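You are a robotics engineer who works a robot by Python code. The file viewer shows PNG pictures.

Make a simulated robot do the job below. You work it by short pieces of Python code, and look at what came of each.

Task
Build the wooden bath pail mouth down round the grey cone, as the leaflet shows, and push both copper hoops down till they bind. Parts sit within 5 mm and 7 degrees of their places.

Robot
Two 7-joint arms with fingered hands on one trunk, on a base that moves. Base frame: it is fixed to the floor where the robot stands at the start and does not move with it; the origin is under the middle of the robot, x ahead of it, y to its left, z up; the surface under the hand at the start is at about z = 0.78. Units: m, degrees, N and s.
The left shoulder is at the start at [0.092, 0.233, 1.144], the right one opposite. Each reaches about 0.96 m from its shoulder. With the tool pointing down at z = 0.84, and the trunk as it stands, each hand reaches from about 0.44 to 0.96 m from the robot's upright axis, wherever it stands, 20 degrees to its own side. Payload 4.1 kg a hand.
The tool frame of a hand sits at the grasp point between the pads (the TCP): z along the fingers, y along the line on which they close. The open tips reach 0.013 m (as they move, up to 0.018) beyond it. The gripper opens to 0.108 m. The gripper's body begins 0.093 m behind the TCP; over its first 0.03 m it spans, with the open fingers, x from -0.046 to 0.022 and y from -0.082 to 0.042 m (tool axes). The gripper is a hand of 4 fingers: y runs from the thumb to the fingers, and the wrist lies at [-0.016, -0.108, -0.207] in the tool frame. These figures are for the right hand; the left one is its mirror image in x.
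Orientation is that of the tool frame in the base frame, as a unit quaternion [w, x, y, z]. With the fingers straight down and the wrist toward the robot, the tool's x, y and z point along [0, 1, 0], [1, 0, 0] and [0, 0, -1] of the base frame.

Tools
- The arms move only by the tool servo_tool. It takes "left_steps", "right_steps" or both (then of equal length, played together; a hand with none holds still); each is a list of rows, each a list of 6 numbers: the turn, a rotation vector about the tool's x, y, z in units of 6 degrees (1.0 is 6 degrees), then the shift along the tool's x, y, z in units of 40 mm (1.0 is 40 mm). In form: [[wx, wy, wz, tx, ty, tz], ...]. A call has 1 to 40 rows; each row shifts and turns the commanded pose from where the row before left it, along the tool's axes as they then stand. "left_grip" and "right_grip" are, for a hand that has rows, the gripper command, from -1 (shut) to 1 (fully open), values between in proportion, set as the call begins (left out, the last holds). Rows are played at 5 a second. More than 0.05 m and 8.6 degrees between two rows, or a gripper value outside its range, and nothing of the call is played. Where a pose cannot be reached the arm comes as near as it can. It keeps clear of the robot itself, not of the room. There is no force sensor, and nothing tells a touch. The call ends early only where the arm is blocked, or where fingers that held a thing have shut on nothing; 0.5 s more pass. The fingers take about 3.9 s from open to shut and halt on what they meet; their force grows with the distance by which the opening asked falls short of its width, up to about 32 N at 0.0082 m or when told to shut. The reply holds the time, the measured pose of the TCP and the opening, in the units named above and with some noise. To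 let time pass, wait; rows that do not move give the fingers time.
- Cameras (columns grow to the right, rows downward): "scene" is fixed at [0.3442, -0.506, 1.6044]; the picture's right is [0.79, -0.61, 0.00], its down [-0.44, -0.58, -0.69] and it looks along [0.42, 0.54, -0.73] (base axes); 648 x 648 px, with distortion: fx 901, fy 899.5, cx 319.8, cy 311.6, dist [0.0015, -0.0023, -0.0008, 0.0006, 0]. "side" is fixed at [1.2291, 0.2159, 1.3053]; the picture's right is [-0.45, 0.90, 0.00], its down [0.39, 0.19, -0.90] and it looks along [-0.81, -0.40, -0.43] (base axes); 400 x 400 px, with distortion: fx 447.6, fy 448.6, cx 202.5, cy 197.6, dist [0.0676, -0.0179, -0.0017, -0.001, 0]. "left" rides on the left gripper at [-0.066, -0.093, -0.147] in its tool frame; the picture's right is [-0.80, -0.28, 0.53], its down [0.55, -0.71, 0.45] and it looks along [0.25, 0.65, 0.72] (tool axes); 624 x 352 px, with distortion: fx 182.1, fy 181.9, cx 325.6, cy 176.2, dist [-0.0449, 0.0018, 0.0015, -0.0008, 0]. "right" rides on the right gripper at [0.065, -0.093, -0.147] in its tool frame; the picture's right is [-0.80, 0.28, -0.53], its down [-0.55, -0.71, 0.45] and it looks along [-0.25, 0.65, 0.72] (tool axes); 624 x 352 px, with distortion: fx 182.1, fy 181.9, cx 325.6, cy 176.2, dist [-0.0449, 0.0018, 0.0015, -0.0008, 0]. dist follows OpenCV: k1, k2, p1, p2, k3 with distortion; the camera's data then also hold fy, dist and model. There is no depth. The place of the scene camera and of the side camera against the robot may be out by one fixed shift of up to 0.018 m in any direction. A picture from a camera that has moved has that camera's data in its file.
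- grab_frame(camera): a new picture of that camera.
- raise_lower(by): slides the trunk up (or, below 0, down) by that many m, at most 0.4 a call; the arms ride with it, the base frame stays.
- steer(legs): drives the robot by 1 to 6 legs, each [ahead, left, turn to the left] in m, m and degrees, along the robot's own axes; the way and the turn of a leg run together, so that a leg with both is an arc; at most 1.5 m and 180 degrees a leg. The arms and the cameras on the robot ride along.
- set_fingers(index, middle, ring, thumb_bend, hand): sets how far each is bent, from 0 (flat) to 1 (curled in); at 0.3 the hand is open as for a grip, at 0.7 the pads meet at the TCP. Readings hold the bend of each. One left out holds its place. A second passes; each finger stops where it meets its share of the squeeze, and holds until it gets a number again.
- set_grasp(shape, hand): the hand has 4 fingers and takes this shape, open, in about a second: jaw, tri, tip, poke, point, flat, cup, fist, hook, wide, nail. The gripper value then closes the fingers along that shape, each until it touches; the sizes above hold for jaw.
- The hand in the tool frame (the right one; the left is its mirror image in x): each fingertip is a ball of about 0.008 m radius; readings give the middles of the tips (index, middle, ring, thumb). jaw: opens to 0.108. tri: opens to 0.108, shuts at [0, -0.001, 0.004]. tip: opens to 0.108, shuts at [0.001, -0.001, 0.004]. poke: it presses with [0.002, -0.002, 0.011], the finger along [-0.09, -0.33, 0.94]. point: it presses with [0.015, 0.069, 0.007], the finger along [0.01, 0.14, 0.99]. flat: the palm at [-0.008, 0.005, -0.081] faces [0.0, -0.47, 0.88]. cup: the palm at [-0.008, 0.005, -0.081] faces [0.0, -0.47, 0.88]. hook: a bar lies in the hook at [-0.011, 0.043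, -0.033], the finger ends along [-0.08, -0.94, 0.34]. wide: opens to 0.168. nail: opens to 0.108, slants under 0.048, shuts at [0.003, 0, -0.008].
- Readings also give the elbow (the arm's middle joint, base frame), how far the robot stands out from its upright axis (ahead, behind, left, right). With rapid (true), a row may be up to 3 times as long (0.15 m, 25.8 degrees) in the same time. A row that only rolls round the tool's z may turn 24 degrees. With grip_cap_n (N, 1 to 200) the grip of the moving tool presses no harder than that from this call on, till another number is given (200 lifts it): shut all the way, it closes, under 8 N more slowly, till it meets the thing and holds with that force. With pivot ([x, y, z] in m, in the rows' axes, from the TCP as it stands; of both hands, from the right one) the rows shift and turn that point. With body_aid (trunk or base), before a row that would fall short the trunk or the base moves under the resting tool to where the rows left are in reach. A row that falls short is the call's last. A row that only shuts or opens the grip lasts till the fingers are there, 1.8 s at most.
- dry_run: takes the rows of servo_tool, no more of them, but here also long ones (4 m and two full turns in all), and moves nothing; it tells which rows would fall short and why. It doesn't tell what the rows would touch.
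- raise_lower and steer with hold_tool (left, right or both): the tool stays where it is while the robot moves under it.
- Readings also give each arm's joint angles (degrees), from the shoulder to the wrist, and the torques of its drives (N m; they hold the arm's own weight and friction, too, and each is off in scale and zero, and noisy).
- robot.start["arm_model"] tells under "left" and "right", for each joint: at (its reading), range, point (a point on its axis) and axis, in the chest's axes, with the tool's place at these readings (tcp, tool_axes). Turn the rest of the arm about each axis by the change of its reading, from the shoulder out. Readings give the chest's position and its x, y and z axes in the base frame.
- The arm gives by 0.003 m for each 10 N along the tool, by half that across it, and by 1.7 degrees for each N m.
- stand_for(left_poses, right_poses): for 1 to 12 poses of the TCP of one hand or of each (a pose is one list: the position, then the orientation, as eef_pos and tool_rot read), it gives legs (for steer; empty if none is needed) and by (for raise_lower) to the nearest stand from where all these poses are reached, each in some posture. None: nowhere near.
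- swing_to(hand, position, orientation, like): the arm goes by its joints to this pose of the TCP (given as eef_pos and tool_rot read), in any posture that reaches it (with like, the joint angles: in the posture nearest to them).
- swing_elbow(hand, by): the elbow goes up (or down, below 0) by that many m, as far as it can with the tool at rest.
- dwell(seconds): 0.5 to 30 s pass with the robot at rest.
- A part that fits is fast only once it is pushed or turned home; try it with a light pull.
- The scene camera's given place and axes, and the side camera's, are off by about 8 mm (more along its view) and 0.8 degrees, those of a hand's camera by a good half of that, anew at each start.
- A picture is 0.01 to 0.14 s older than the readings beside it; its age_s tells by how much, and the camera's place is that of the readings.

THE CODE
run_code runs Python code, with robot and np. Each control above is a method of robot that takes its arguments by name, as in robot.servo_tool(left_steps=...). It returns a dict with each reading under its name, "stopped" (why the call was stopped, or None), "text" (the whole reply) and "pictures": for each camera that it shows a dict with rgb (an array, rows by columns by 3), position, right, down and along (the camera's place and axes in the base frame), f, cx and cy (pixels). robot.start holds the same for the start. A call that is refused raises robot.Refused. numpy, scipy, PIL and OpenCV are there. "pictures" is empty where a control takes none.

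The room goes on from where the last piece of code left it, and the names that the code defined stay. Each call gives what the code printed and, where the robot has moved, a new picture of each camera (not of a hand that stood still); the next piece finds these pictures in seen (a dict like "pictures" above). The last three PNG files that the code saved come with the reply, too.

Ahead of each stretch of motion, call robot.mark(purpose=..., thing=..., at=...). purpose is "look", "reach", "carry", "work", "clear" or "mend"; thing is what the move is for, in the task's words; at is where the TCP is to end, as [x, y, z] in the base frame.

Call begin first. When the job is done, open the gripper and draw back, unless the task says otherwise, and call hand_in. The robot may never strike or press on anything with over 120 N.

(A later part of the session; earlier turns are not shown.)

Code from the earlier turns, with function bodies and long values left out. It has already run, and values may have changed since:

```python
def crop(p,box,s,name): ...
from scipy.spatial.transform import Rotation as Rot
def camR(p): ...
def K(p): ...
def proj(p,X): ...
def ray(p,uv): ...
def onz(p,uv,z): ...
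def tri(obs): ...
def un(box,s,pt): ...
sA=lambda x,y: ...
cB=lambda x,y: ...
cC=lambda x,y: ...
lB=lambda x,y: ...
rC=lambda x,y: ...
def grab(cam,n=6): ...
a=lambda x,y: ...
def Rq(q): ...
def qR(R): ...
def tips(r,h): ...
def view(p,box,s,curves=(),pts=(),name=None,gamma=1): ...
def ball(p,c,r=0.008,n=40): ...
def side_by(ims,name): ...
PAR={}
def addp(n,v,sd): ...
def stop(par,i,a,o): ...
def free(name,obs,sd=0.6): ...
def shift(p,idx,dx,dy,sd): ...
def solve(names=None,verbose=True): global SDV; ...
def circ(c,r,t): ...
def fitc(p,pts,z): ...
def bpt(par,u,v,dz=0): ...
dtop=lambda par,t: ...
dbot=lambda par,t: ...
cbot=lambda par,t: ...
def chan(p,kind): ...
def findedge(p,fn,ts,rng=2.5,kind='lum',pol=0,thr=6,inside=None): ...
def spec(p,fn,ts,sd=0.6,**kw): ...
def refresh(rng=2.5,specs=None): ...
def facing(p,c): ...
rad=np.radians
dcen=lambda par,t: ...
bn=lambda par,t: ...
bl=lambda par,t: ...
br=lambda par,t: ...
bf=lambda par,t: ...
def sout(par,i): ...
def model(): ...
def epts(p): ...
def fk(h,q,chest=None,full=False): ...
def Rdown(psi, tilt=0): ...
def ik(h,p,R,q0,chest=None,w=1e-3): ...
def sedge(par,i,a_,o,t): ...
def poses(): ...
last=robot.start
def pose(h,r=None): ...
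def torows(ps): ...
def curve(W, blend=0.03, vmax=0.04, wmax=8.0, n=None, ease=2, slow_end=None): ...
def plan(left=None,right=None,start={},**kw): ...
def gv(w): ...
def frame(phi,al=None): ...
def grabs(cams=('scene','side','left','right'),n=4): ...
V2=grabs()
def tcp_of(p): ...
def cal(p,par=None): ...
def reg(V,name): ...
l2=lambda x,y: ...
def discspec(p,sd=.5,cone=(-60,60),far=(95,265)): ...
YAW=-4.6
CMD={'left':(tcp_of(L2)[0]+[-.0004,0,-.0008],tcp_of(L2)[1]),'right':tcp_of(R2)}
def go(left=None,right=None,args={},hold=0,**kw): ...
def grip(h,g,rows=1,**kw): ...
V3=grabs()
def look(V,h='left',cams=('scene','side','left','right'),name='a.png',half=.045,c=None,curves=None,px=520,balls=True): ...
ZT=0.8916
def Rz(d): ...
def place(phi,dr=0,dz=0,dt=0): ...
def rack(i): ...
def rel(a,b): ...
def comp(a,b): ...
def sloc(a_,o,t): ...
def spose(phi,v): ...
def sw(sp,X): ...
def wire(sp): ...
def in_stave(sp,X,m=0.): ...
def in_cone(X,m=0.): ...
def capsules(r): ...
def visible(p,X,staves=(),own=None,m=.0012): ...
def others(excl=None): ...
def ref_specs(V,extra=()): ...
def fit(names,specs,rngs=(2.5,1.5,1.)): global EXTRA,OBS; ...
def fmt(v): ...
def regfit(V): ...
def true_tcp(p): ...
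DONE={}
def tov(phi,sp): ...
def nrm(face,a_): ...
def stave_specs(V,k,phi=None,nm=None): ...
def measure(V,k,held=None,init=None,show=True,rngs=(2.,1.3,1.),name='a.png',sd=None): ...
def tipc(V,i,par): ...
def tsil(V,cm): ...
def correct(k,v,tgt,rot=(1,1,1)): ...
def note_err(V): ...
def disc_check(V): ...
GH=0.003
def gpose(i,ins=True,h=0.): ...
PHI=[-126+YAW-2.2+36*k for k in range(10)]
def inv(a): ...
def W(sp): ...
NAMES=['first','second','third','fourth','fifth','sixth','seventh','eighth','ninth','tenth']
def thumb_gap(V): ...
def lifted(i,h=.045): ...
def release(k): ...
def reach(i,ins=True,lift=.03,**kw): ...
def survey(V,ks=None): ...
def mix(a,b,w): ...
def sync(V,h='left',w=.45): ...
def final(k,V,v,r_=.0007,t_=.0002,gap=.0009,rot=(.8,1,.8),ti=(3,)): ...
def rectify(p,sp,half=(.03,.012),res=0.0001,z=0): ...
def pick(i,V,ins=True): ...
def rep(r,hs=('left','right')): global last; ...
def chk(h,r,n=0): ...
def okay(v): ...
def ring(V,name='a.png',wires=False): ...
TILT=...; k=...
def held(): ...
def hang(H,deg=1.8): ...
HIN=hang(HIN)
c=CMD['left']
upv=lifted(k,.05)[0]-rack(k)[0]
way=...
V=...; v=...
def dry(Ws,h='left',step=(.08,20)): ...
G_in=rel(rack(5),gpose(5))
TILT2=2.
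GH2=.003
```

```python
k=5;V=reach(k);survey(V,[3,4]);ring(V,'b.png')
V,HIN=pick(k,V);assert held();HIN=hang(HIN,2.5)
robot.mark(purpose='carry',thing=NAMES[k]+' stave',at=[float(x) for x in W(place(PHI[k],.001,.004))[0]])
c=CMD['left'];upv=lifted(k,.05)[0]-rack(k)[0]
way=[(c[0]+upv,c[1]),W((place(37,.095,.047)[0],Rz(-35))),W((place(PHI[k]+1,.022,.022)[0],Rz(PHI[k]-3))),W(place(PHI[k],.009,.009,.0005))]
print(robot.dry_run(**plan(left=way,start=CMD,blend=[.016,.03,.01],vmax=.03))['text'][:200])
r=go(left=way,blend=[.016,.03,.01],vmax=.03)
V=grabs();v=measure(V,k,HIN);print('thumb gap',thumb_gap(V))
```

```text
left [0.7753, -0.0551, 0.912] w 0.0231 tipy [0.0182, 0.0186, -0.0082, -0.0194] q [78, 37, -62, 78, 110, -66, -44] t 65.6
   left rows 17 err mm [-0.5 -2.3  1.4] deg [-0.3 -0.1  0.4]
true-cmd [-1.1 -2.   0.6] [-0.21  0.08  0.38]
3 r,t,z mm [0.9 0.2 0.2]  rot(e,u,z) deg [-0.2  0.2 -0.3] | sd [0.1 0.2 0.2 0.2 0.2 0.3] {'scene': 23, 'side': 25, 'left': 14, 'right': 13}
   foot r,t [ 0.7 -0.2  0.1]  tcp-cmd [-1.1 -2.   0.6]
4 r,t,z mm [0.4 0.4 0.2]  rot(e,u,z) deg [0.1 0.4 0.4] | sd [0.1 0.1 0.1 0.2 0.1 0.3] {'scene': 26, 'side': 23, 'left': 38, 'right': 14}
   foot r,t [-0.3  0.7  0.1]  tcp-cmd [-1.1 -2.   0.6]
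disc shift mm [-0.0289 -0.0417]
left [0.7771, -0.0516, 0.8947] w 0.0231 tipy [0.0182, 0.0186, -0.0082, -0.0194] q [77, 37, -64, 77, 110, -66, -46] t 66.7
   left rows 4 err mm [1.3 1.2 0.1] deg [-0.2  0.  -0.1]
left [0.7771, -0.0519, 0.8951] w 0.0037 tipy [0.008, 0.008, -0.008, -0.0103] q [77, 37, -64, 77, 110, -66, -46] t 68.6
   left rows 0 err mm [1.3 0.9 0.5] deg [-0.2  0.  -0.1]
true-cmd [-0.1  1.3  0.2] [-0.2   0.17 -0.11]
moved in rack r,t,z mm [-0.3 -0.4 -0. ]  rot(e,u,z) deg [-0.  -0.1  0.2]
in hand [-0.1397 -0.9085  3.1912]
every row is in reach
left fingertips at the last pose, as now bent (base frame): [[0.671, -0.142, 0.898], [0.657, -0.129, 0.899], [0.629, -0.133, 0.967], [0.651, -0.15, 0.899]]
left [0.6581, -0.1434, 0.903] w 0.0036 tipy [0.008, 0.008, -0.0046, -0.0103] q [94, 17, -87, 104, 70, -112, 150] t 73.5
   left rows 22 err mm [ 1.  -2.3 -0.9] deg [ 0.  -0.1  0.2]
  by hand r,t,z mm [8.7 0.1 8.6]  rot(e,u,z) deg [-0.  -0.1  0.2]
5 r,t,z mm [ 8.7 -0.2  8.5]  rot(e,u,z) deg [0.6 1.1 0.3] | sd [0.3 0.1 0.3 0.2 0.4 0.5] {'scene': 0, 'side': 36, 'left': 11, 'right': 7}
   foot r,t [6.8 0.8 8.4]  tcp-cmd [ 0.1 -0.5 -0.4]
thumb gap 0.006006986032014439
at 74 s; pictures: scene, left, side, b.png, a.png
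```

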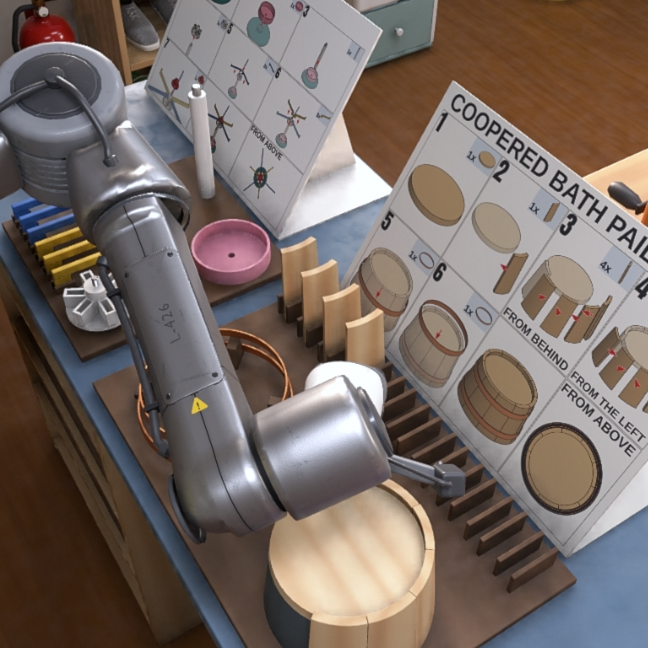

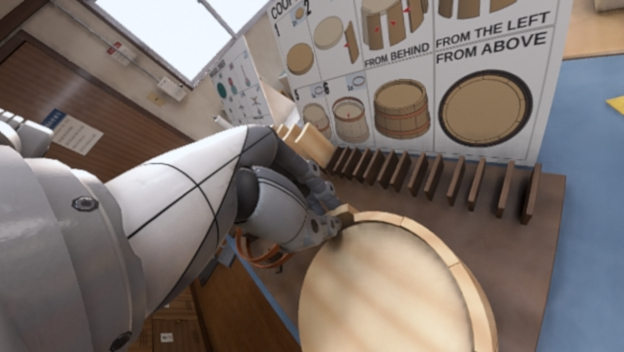

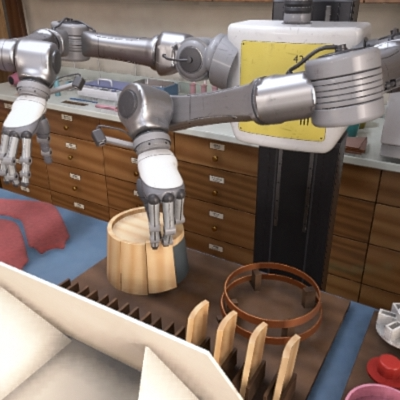

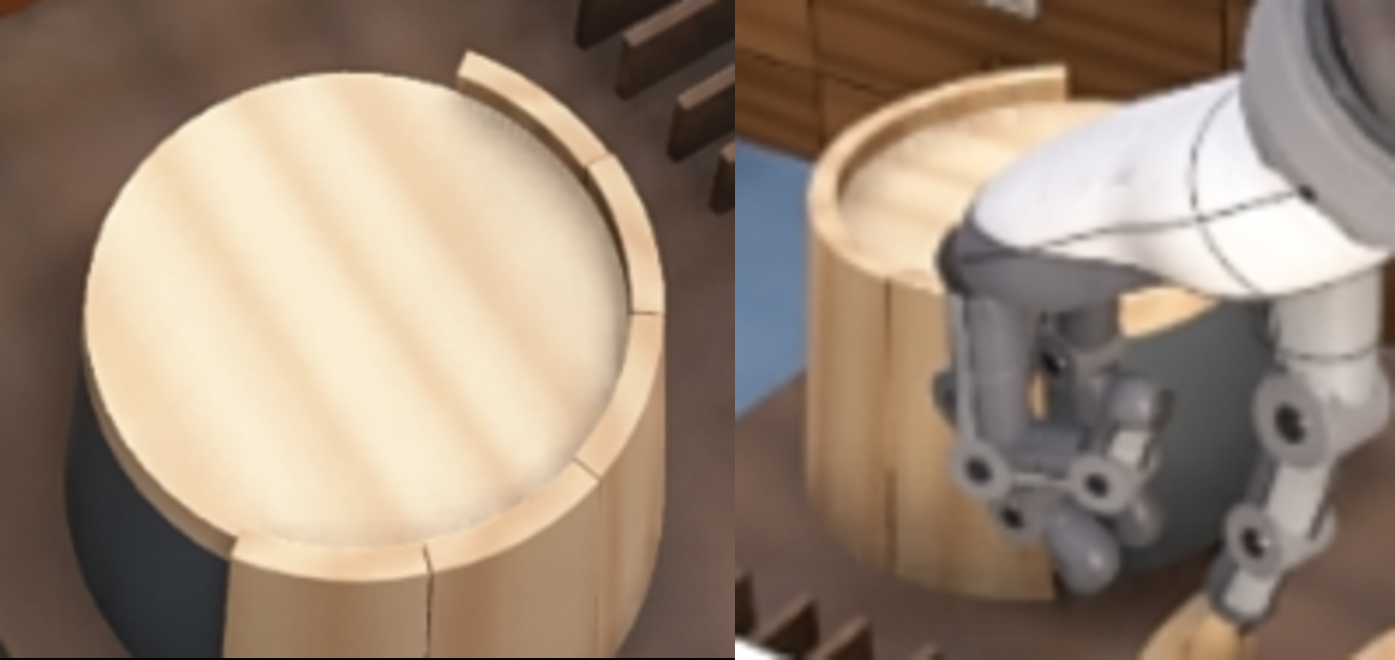

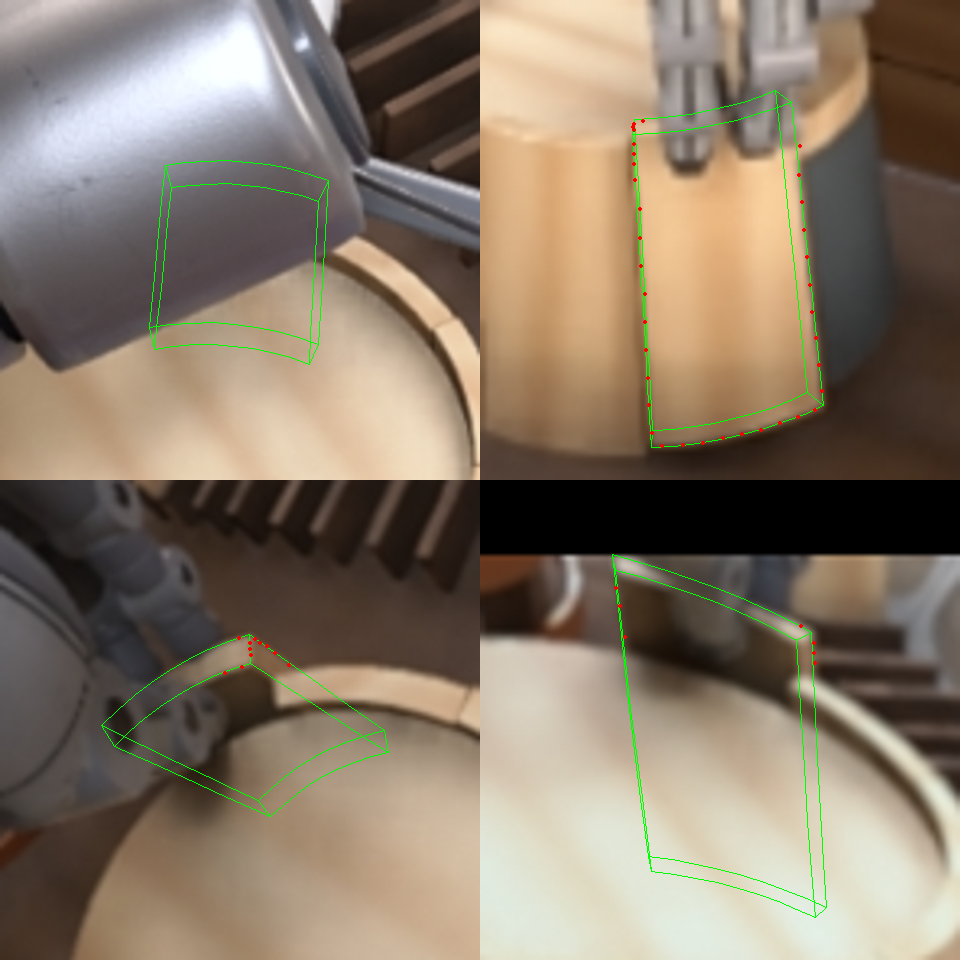

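```python
V,v=final(k,V,v,r_=.0006,t_=0.0001,rot=(.6,.5,.8))
if okay(v): V,v=release(k)
# size and place of the index and middle tips, from pictures already taken
addp('fing',[0,0,0.002,0.007],[.002,.002,.003,.001])
def ftip(V,i,par): p_,R_=true_tcp(V['left']);return p_+R_@(np.array(V['left']['r']['left_fingertips'][i])+par['fing'][:3])
def fsil(V,cm,i):
    def fn(par,t):
        q=cal(V[cm]);c=ftip(V,i,par);d=c-q['position'];d/=np.linalg.norm(d);z=true_tcp(V['left'])[1]@[0,-.6,.8];z=z-d*(z@d);z/=np.linalg.norm(z);u=np.cross(d,z)
        return c+par['fing'][3]*(np.outer(np.cos(t),z)+np.outer(np.sin(t),u))
    return fn
ts=rad(np.linspace(-80,80,13));lst=[(V2,'side',0),(V2,'side',1),(V3,'left',0),(V3,'left',1),(V3,'right',0),(V3,'side',1)]
fit(['fing'],[(V_[cm],fsil(V_,cm,i),ts,.5,dict(kind='b' if cm=='left' or (V_ is V3 and cm=='side') else 'r',pol=-1,inside=lambda par,t,V_=V_,i=i:ftip(V_,i,par))) for V_,cm,i in lst]);print(PAR['fing'],SDV['fing'])
ims=[]
for V_,cm,i in [lst[0],lst[2],lst[4],lst[5]]:
    q=cal(V_[cm]);c=ftip(V_,i,PAR);uv=proj(q,c)[0];hw=int(.03*q['f']/((c-q['position'])@q['along']))
    ims.append(view(q,(int(uv[0])-hw,int(uv[1])-hw,int(uv[0])+hw,int(uv[1])+hw),180/hw,[ball(q,ftip(V_,j,PAR),PAR['fing'][3]) for j in (0,1)],epts(V_[cm])))
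side_by(ims,'a.png')
```

```text
left [0.6514, -0.1469, 0.8971] w 0.003 tipy [0.008, 0.008, -0.0046, -0.0103] q [101, 16, -94, 104, 76, -104, 154] t 75.0
   left rows 5 err mm [-0.1  0.4 -1.3] deg [-0.  -0.1 -0.1]
  by hand r,t,z mm [1.3 0.5 2.8]  rot(e,u,z) deg [0.1 0.5 0.1]
5 r,t,z mm [ 1.2 -0.   2.7]  rot(e,u,z) deg [0.9 0.7 0.2] | sd [0.3 0.2 0.3 0.2 0.5 0.5] {'scene': 0, 'side': 33, 'left': 9, 'right': 6}
   foot r,t [0.  1.6 2.6]  tcp-cmd [ 0.2  0.8 -0.7]
thumb gap 0.00015647106327265625
left [0.6515, -0.1471, 0.8975] w 0.0219 tipy [0.0169, 0.0157, -0.0062, -0.0202] q [101, 16, -94, 104, 76, -104, 154] t 76.6
   left rows 0 err mm [ 0.   0.2 -0.9] deg [ 0.  -0.   0.1]
5 r,t,z mm [0.3 0.2 0.1]  rot(e,u,z) deg [0.2 0.2 0.9] | sd [0.2 0.2 0.2 0.1 0.3 0.8] {'scene': 0, 'side': 34, 'left': 12, 'right': 6}
   foot r,t [-0.1  0.7  0.1]  tcp-cmd [ 0.6  0.5 -0. ]
[-0.0003 -0.0003  0.0026  0.0068] [0.0002 0.0003 0.0003 0.0002]
at 77 s; pictures: scene, left, side, b.png, a.png
```

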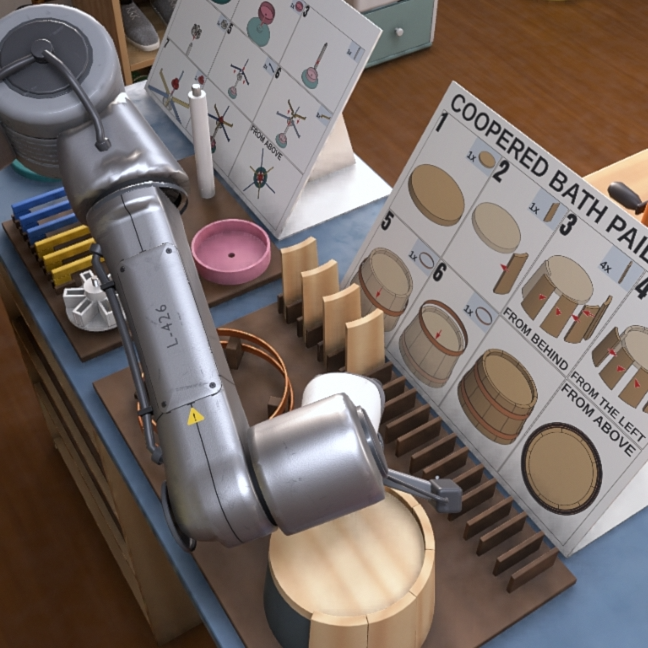

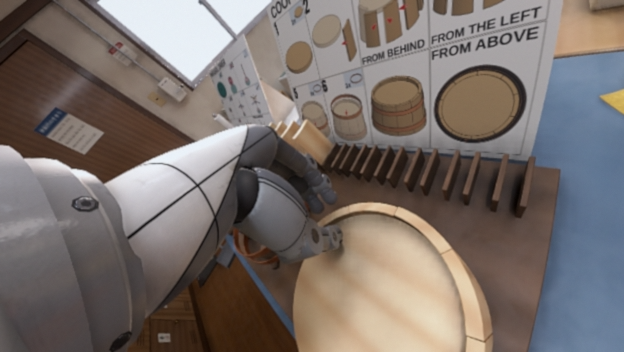

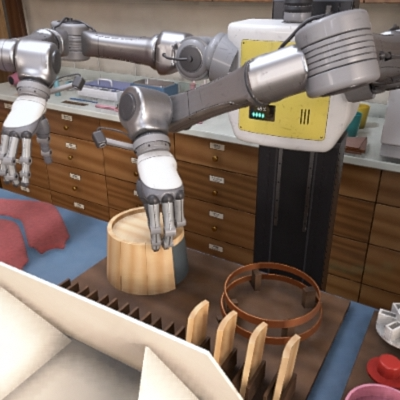

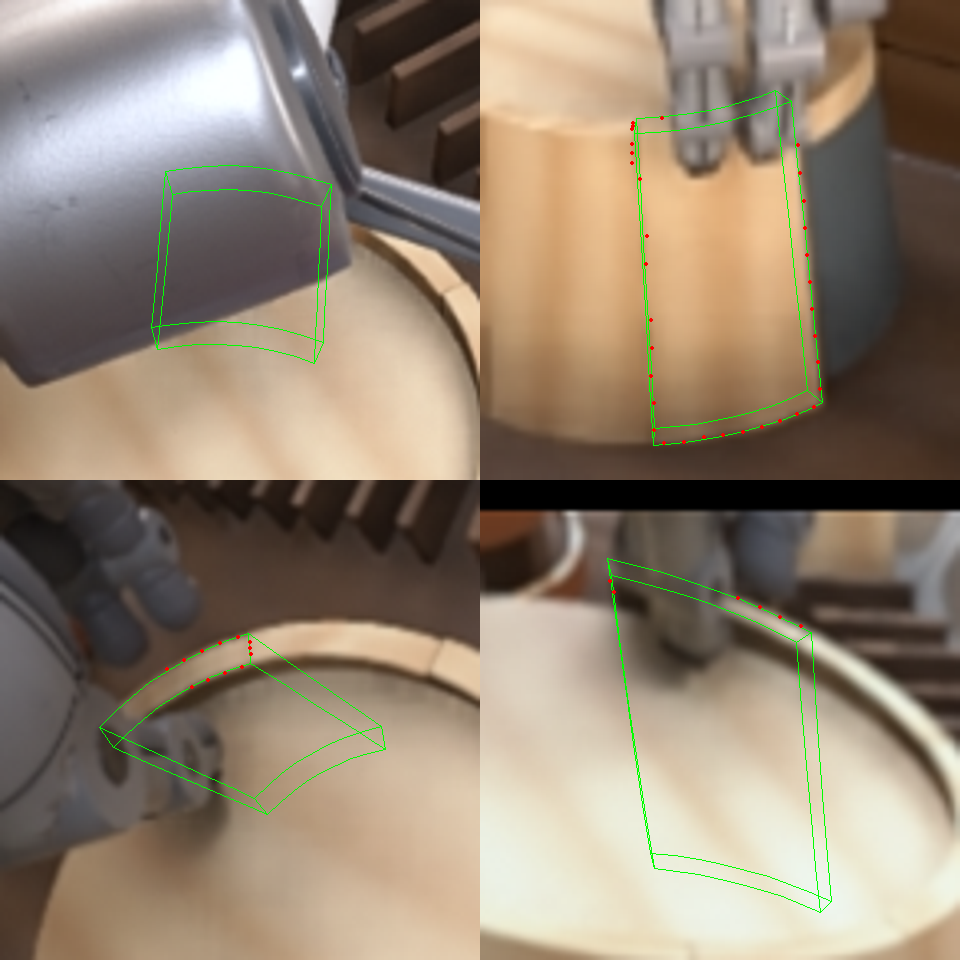

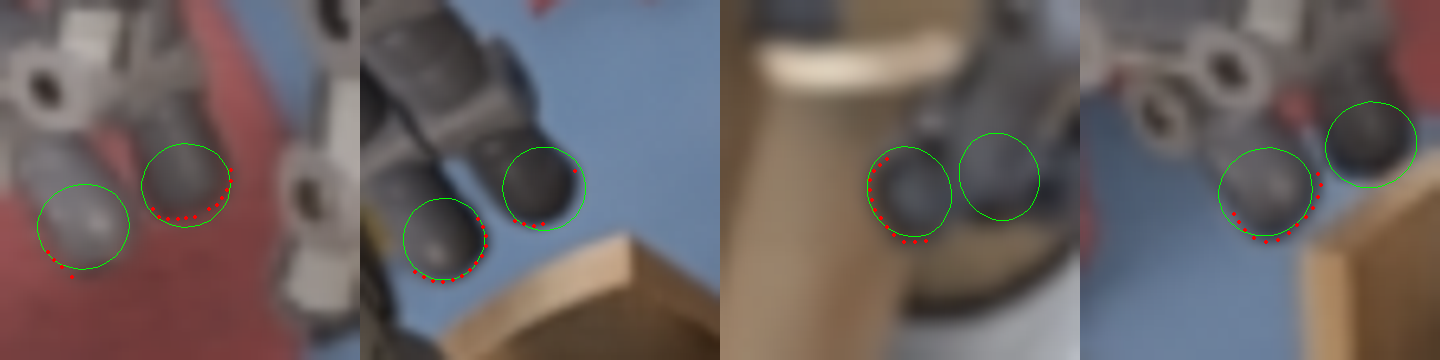

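```python
FOFF=PAR['fing'][:3].copy();FRAD=0.0075
def gpose(i,ins=True,h=0.):
    e,u_,up=frame(-90+YAW);p0,_=rack(i)
    if ins: return p0+e*0.0018+np.array([0,0,GH+h]),Rdown(-90+YAW,-TILT)
    return p0-e*0.0006+np.array([0,0,GH2+h]),Rdown(90+YAW,TILT2)
k=6;V=reach(k,False);survey(V,[4,5]);ring(V,'b.png')
V,HIN=pick(k,V,False);print(held())
```

```text
left [0.7797, -0.0077, 0.9107] w 0.0231 tipy [0.0193, 0.0181, -0.0082, -0.0193] q [100, 25, -99, 78, 93, -100, 154] t 78.9
   left rows 9 err mm [ 0.4 -2.2  0.1] deg [-0.3 -0.2  0.1]
true-cmd [ 1.1 -0.9 -0.6] [-0.37 -0.16  0.15]
4 r,t,z mm [ 0.6  0.1 -0.1]  rot(e,u,z) deg [ 0.2  1.1 -0. ] | sd [0.1 0.2 0.2 0.2 0.3 0.4] {'scene': 25, 'side': 26, 'left': 0, 'right': 11}
   foot r,t [-1.4  0.6 -0.2]  tcp-cmd [ 1.1 -0.9 -0.6]
5 r,t,z mm [0.3 0.6 0.1]  rot(e,u,z) deg [0.2 0.2 0.3] | sd [0.2 0.1 0.2 0.1 0.3 0.5] {'scene': 26, 'side': 27, 'left': 0, 'right': 12}
   foot r,t [-0.1  1.1  0.1]  tcp-cmd [ 1.1 -0.9 -0.6]
disc shift mm [-0.0945 -0.0822]
left [0.7804, -0.0063, 0.8936] w 0.0231 tipy [0.0193, 0.0181, -0.0082, -0.0193] q [99, 24, -99, 77, 92, -100, 155] t 80.0
   left rows 4 err mm [ 1.1 -0.8 -1. ] deg [ 0.2 -0.1  0.1]
left [0.7804, -0.0064, 0.8939] w 0.0032 tipy [0.0085, 0.0069, -0.0076, -0.0122] q [99, 24, -99, 77, 92, -100, 155] t 81.9
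   left rows 0 err mm [ 1.1 -0.9 -0.7] deg [ 0.2 -0.1  0.1]
true-cmd [ 0.4 -0.3 -0.4] [ 0.18 -0.02  0.07]
moved in rack r,t,z mm [ 1.1  0.4 -0. ]  rot(e,u,z) deg [0.  1.2 0. ]
in hand [ 0.0084 -1.3742  2.6832]
True
at 82 s; pictures: scene, left, side, b.png, a.png
```

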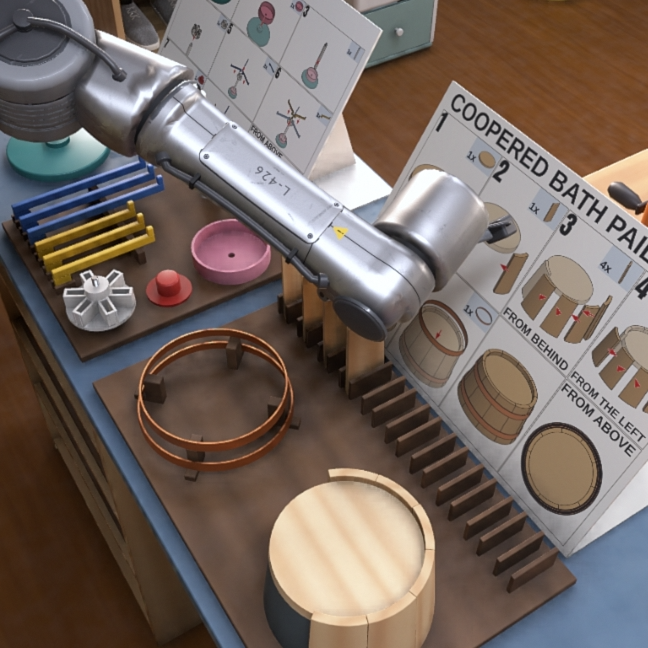

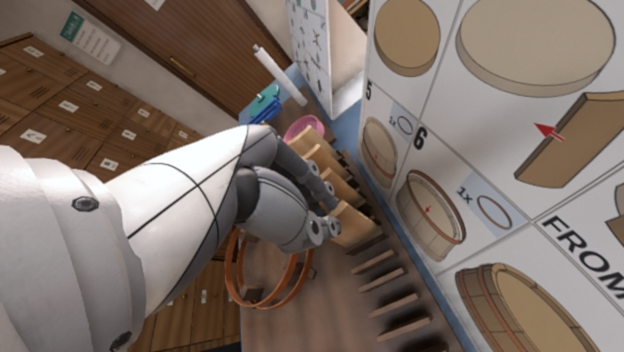

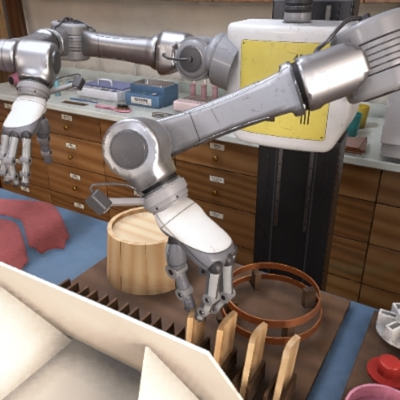

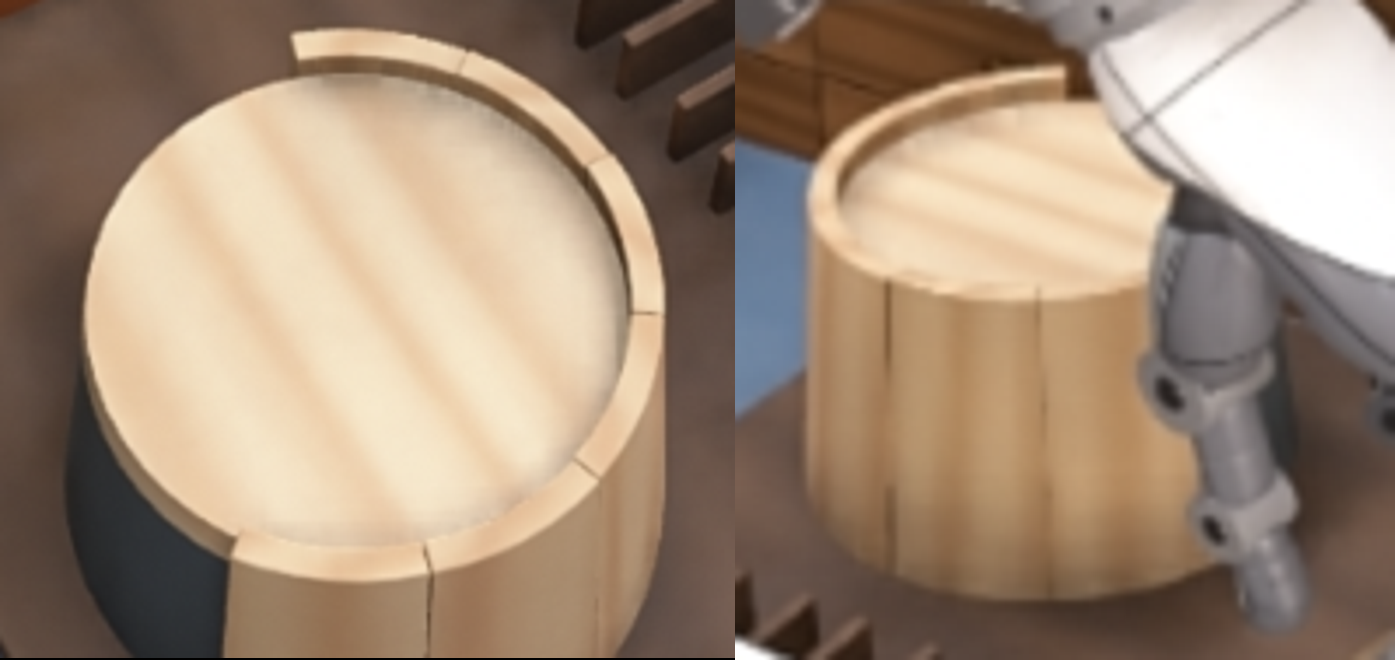

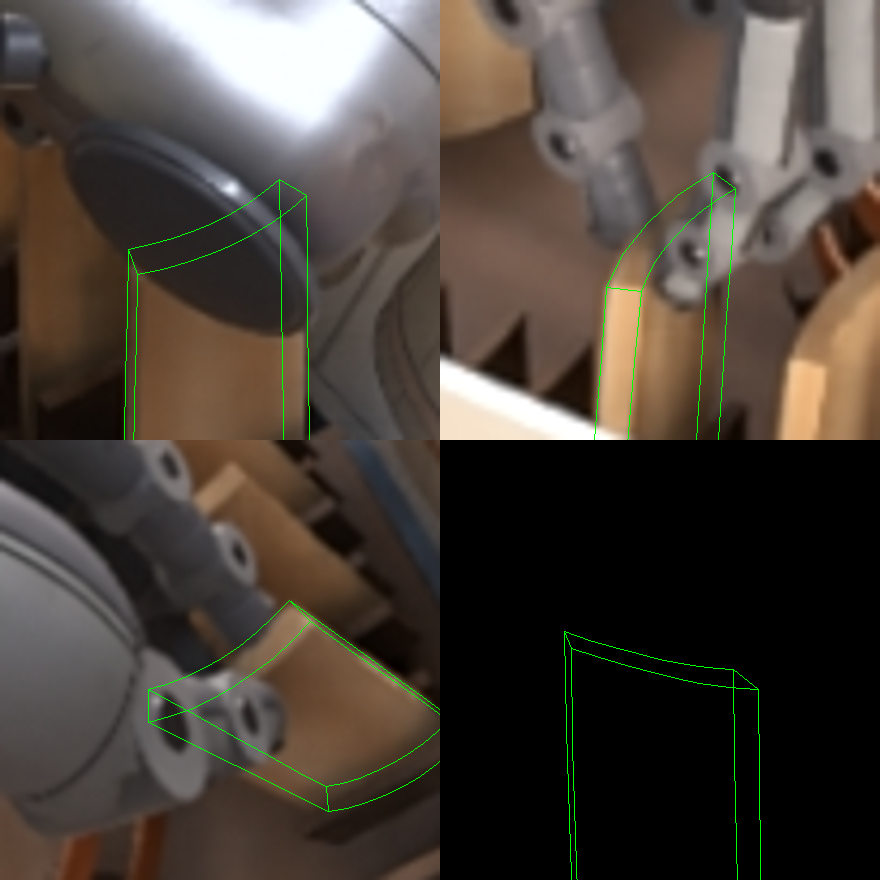

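```python
HIN=hang(HIN,1.5)
robot.mark(purpose='carry',thing=NAMES[k]+' stave',at=[float(x) for x in W(place(PHI[k],.001,.004))[0]])
c=CMD['left'];upv=lifted(k,.055)[0]-rack(k)[0]
way=[(c[0]+upv,c[1]),W((np.array([.725,-.055,ZT+.055]),Rz(-160))),W((place(PHI[k]-2,.03,.028)[0],Rz(PHI[k]+5))),W(place(PHI[k],.009,.009,.0005))]
print(robot.dry_run(**plan(left=way,start=CMD,blend=[.016,.04,.012],vmax=.03))['text'][:60])
r=go(left=way,blend=[.016,.04,.012],vmax=.03)
def thumb_gap(V): return min(ftip(V,i,PAR)[2] for i in (0,1))-FRAD-PAR['disc'][2]
V=grabs();v=measure(V,k,HIN);print('finger gap',thumb_gap(V))
```

```text
every row is in reach
left fingertips at the last pose, as n
left [0.6119, -0.124, 0.9017] w 0.0029 tipy [0.0085, 0.0068, -0.0036, -0.0132] q [98, 42, -93, 112, 106, -39, -15] t 87.8
   left rows 27 err mm [-0.1 -1.1 -1.5] deg [0.2 0.  0.1]
  by hand r,t,z mm [7.9 1.3 7.9]  rot(e,u,z) deg [ 0.1 -0.2  0.1]
6 r,t,z mm [9.9 1.6 8.2]  rot(e,u,z) deg [-0.7 -1.7  1.8] | sd [0.2 0.1 0.2 0.2 0.1 0.3] {'scene': 13, 'side': 33, 'left': 30, 'right': 1}
   foot r,t [13.   0.8  8.5]  tcp-cmd [-1.  -1.  -1.1]
finger gap 0.004414542886793105
at 88 s; pictures: scene, left, side, a.png
```

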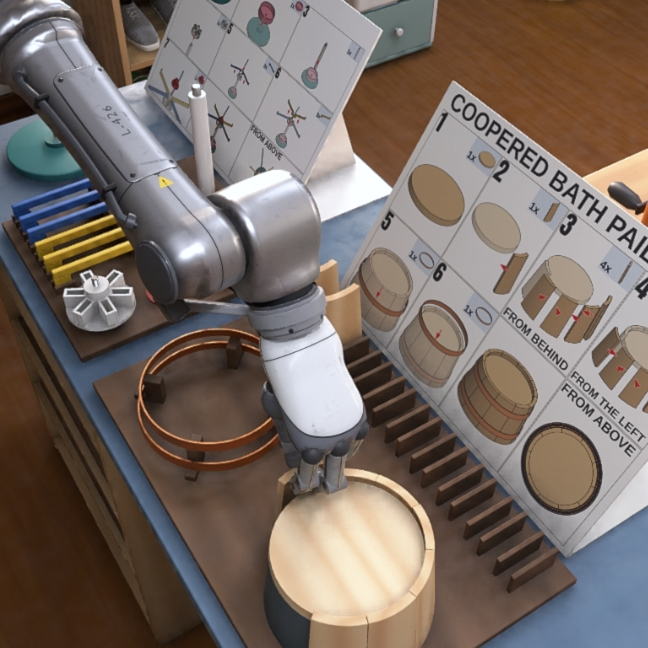

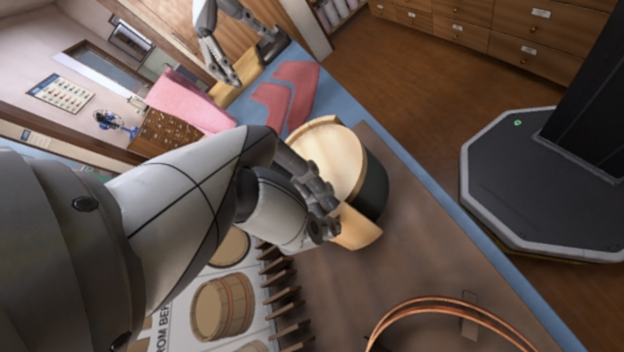

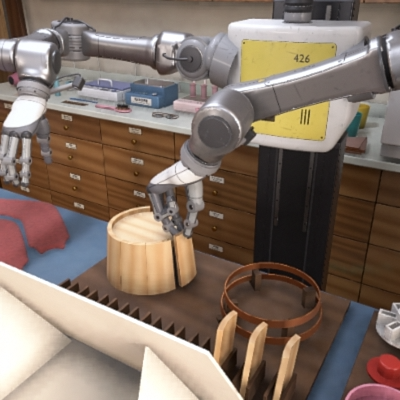

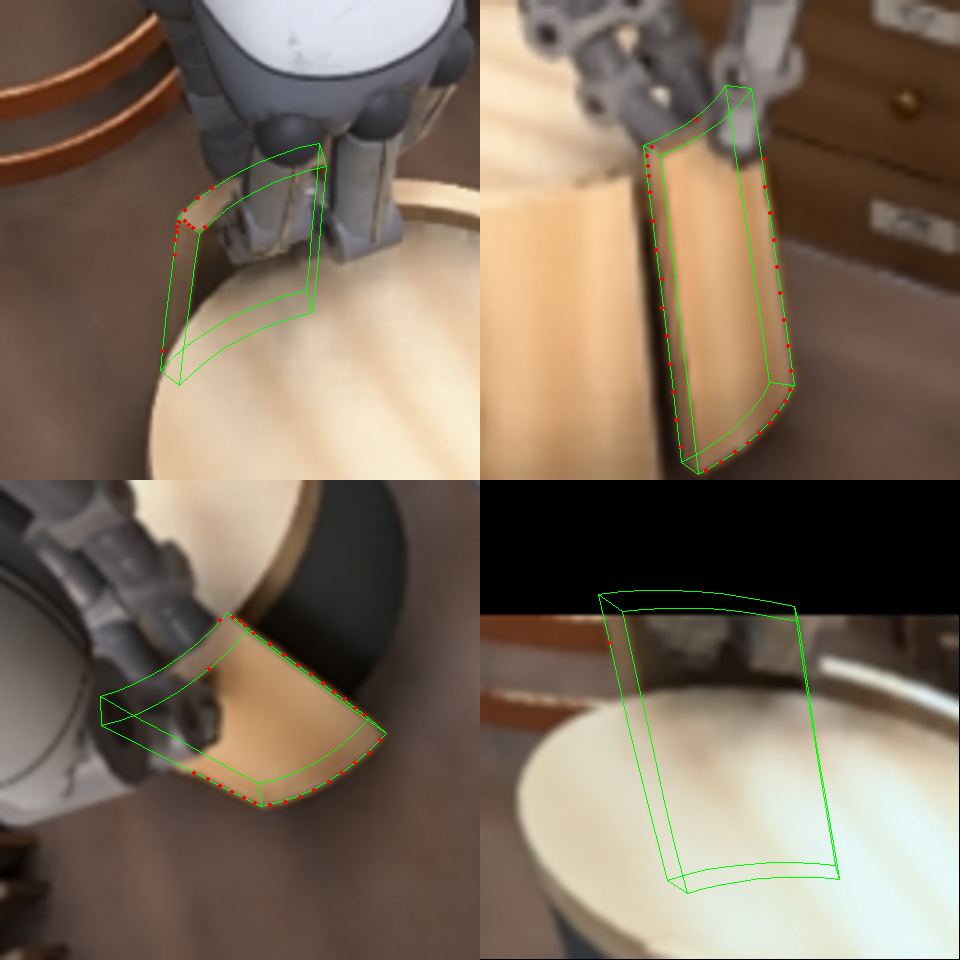

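```python
V,v=final(k,V,v,r_=.0005,t_=-0.0001,rot=(.8,1,.8),ti=(0,1),gap=.0013)
if okay(v): V,v=release(k)
```

```text
left [0.6129, -0.1338, 0.8966] w 0.0029 tipy [0.0085, 0.0068, -0.0036, -0.0132] q [96, 41, -92, 111, 108, -39, -18] t 90.1
   left rows 5 err mm [ 1.3 -0.4 -2.2] deg [ 0.3 -0.2 -0.2]
  by hand r,t,z mm [0.9 0.2 4. ]  rot(e,u,z) deg [-0.2 -0.3  0.3]
6 r,t,z mm [1.5 0.  4.3]  rot(e,u,z) deg [0.  0.  0.7] | sd [0.2 0.1 0.2 0.2 0.1 0.4] {'scene': 12, 'side': 21, 'left': 29, 'right': 3}
   foot r,t [1.4 0.2 4.2]  tcp-cmd [-0.3  0.5 -0.8]
thumb gap 0.0005215423069393488
left [0.613, -0.1337, 0.8967] w 0.0186 tipy [0.0166, 0.0171, -0.008, -0.0182] q [96, 41, -92, 111, 108, -39, -18] t 92.0
   left rows 0 err mm [ 1.4 -0.3 -2.1] deg [ 0.3 -0.2 -0.2]
6 r,t,z mm [0.4 0.8 0.2]  rot(e,u,z) deg [0.1 0.4 1.3] | sd [0.1 0.1 0.1 0.1 0.1 0.5] {'scene': 15, 'side': 22, 'left': 33, 'right': 4}
   foot r,t [-0.4  1.1  0.1]  tcp-cmd [-0.2  0.5 -0.7]
at 92 s; pictures: scene, left, side, a.png, b.png
```

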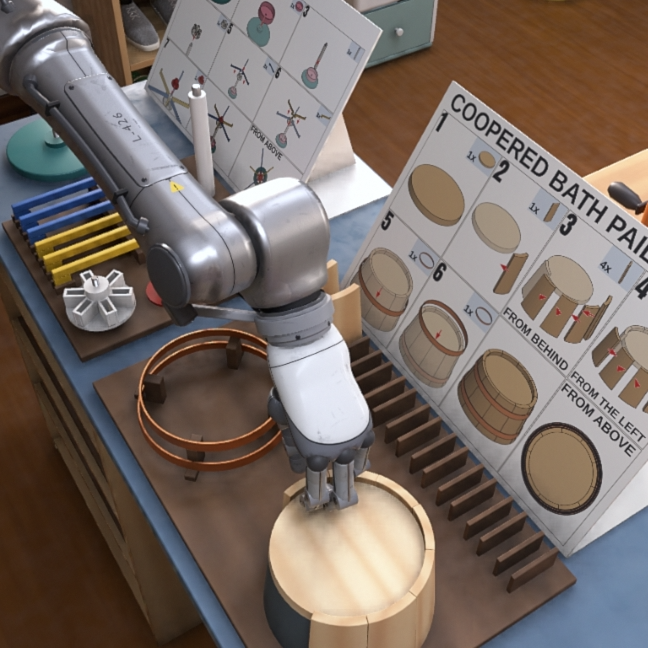

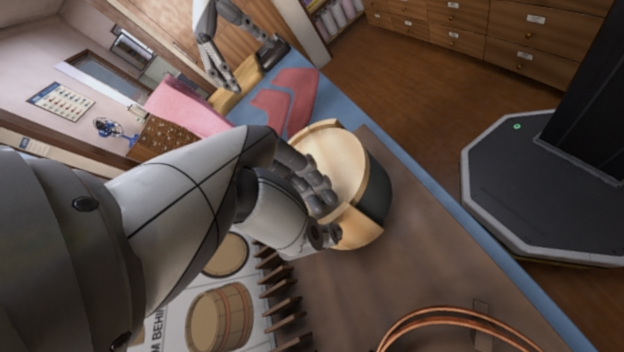

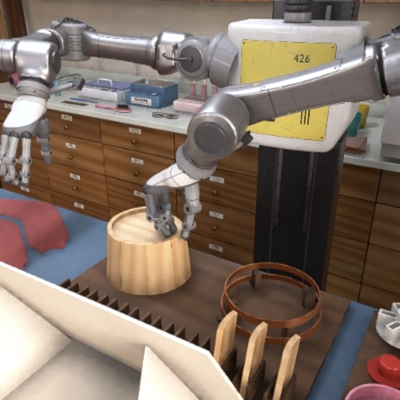

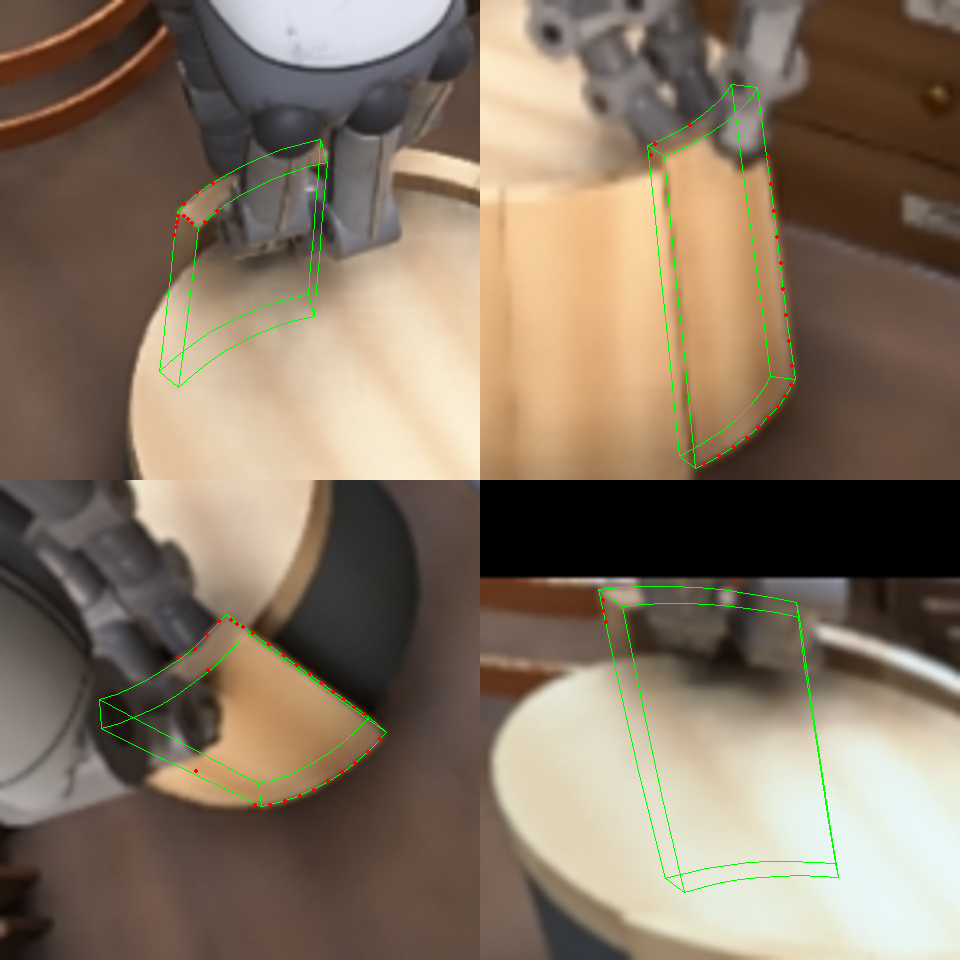

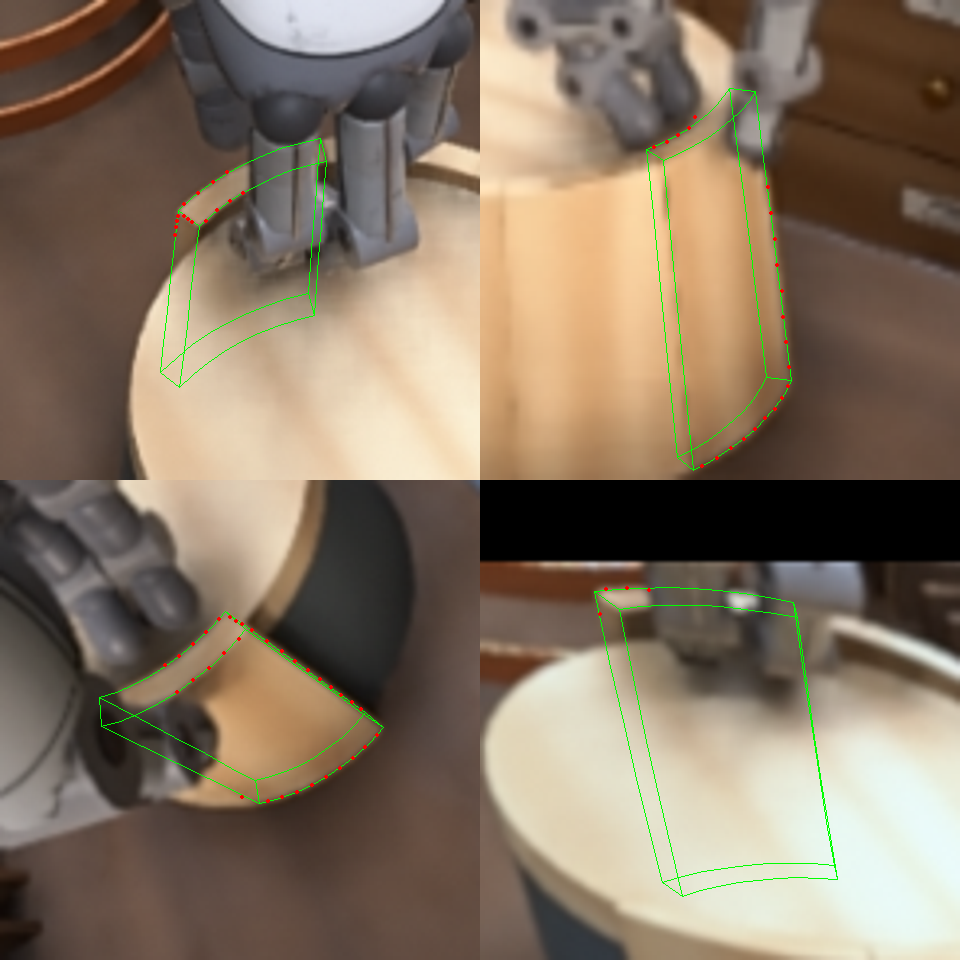

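```python
def reach2(i):
    g=gpose(i,False);pre=gpose(i,False,h=.016);c=CMD['left'];ps=np.degrees(np.arctan2(c[1][1,1],c[1][0,1]))
    robot.mark(purpose='reach',thing=NAMES[i]+' stave',at=[float(x) for x in g[0]])
    A=c[0]+[0,0,.032];B=pre[0]+[0,0,.018]
    go(left=[(A,c[1]),((A+B)/2+[0,0,.005],Rdown((ps+85)/2,2)),(B,pre[1]),pre],blend=[.018,.08,.018],args=dict(left_grip=gv(0.022)))
    V=grabs();note_err(V);return V
k=7;V=reach2(k);survey(V,[0,5,6]);ring(V,'b.png')
V,HIN=pick(k,V,False);assert held()
HIN=(HIN[0]+[0,-.001,0],HIN[1])
robot.mark(purpose='carry',thing=NAMES[k]+' stave',at=[float(x) for x in W(place(PHI[k],.001,.004))[0]])
c=CMD['left'];upv=lifted(k,.065)[0]-rack(k)[0]
way=[(c[0]+upv,c[1]),W((np.array([.675,-.055,ZT+.065]),Rz(-165))),W((place(PHI[k]-10,.045,.04)[0],Rz(PHI[k]+8))),W(place(PHI[k],.009,.009,.0005))]
print(robot.dry_run(**plan(left=way,start=CMD,blend=[.02,.05,.02],vmax=.03))['text'][:60])
r=go(left=way,blend=[.02,.05,.02],vmax=.03)
V=grabs();v=measure(V,k,HIN);print('finger gap',thumb_gap(V))
```

```text
left [0.7852, 0.0384, 0.9107] w 0.0222 tipy [0.0186, 0.0192, -0.008, -0.0203] q [99, 30, -98, 82, 90, -100, 153] t 98.0
   left rows 27 err mm [ 2.3 -0.9  0.1] deg [-0.1 -0.2 -0.2]
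true-cmd [ 2.2 -0.2 -0.5] [-0.07 -0.22 -0.24]
0 r,t,z mm [ 0.8 -0.8 -0. ]  rot(e,u,z) deg [0.  0.2 1.3] | sd [0.1 0.1 0.2 0.1 0.2 0.4] {'scene': 36, 'side': 5, 'left': 0, 'right': 30}
   foot r,t [ 0.4 -0.5 -0.1]  tcp-cmd [ 2.2 -0.2 -0.5]
5 r,t,z mm [0.2 0.  0. ]  rot(e,u,z) deg [0.2 0.3 0.4] | sd [0.1 0.1 0.1 0.1 0.3 0.5] {'scene': 24, 'side': 42, 'left': 0, 'right': 9}
   foot r,t [-0.2  0.4 -0. ]  tcp-cmd [ 2.2 -0.2 -0.5]
6 r,t,z mm [0.4 0.6 0.2]  rot(e,u,z) deg [-0.   0.4  0.6] | sd [0.1 0.2 0.2 0.2 0.2 0.4] {'scene': 28, 'side': 25, 'left': 0, 'right': 15}
   foot r,t [-0.4  0.6  0.1]  tcp-cmd [ 2.2 -0.2 -0.5]
disc shift mm [-0.0993 -0.1872]
left [0.7825, 0.0392, 0.894] w 0.0222 tipy [0.0186, 0.0192, -0.008, -0.0203] q [97, 30, -99, 82, 88, -99, 154] t 99.1
   left rows 4 err mm [-0.4 -0.1 -0.6] deg [ 0.  -0.2 -0.3]
left [0.7825, 0.0394, 0.8941] w 0.0034 tipy [0.0085, 0.0073, -0.007, -0.0123] q [97, 30, -99, 82, 88, -99, 154] t 100.8
   left rows 0 err mm [-0.4  0.1 -0.5] deg [ 0.  -0.2 -0.3]
true-cmd [-0.4  0.5  0.3] [ 0.03 -0.18 -0.26]
moved in rack r,t,z mm [0.2 0.1 0. ]  rot(e,u,z) deg [0.  0.6 0.2]
in hand [-0.5453 -1.1462  3.312 ]
every row is in reach
left fingertips at the last pose, as n
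left [0.5667, -0.1329, 0.9055] w 0.0034 tipy [0.01, 0.0063, -0.0041, -0.011] q [99, 44, -102, 130, 52, -40, 65] t 105.9
   left rows 23 err mm [0.9 0.  1.7] deg [0.  0.  0.2]
  by hand r,t,z mm [ 8.3  0.1 11.1]  rot(e,u,z) deg [ 0.  -0.   0.1]
7 r,t,z mm [ 8.2 -0.1 11.6]  rot(e,u,z) deg [-0.4  1.7  4.8] | sd [0.1 0.2 0.2 0.2 0.1 0.3] {'scene': 23, 'side': 19, 'left': 30, 'right': 8}
   foot r,t [ 5.2 -0.  11.4]  tcp-cmd [ 0.6 -0.4  2.1]
finger gap 0.008770840012368275
at 106 s; pictures: scene, left, side, b.png, a.png
```

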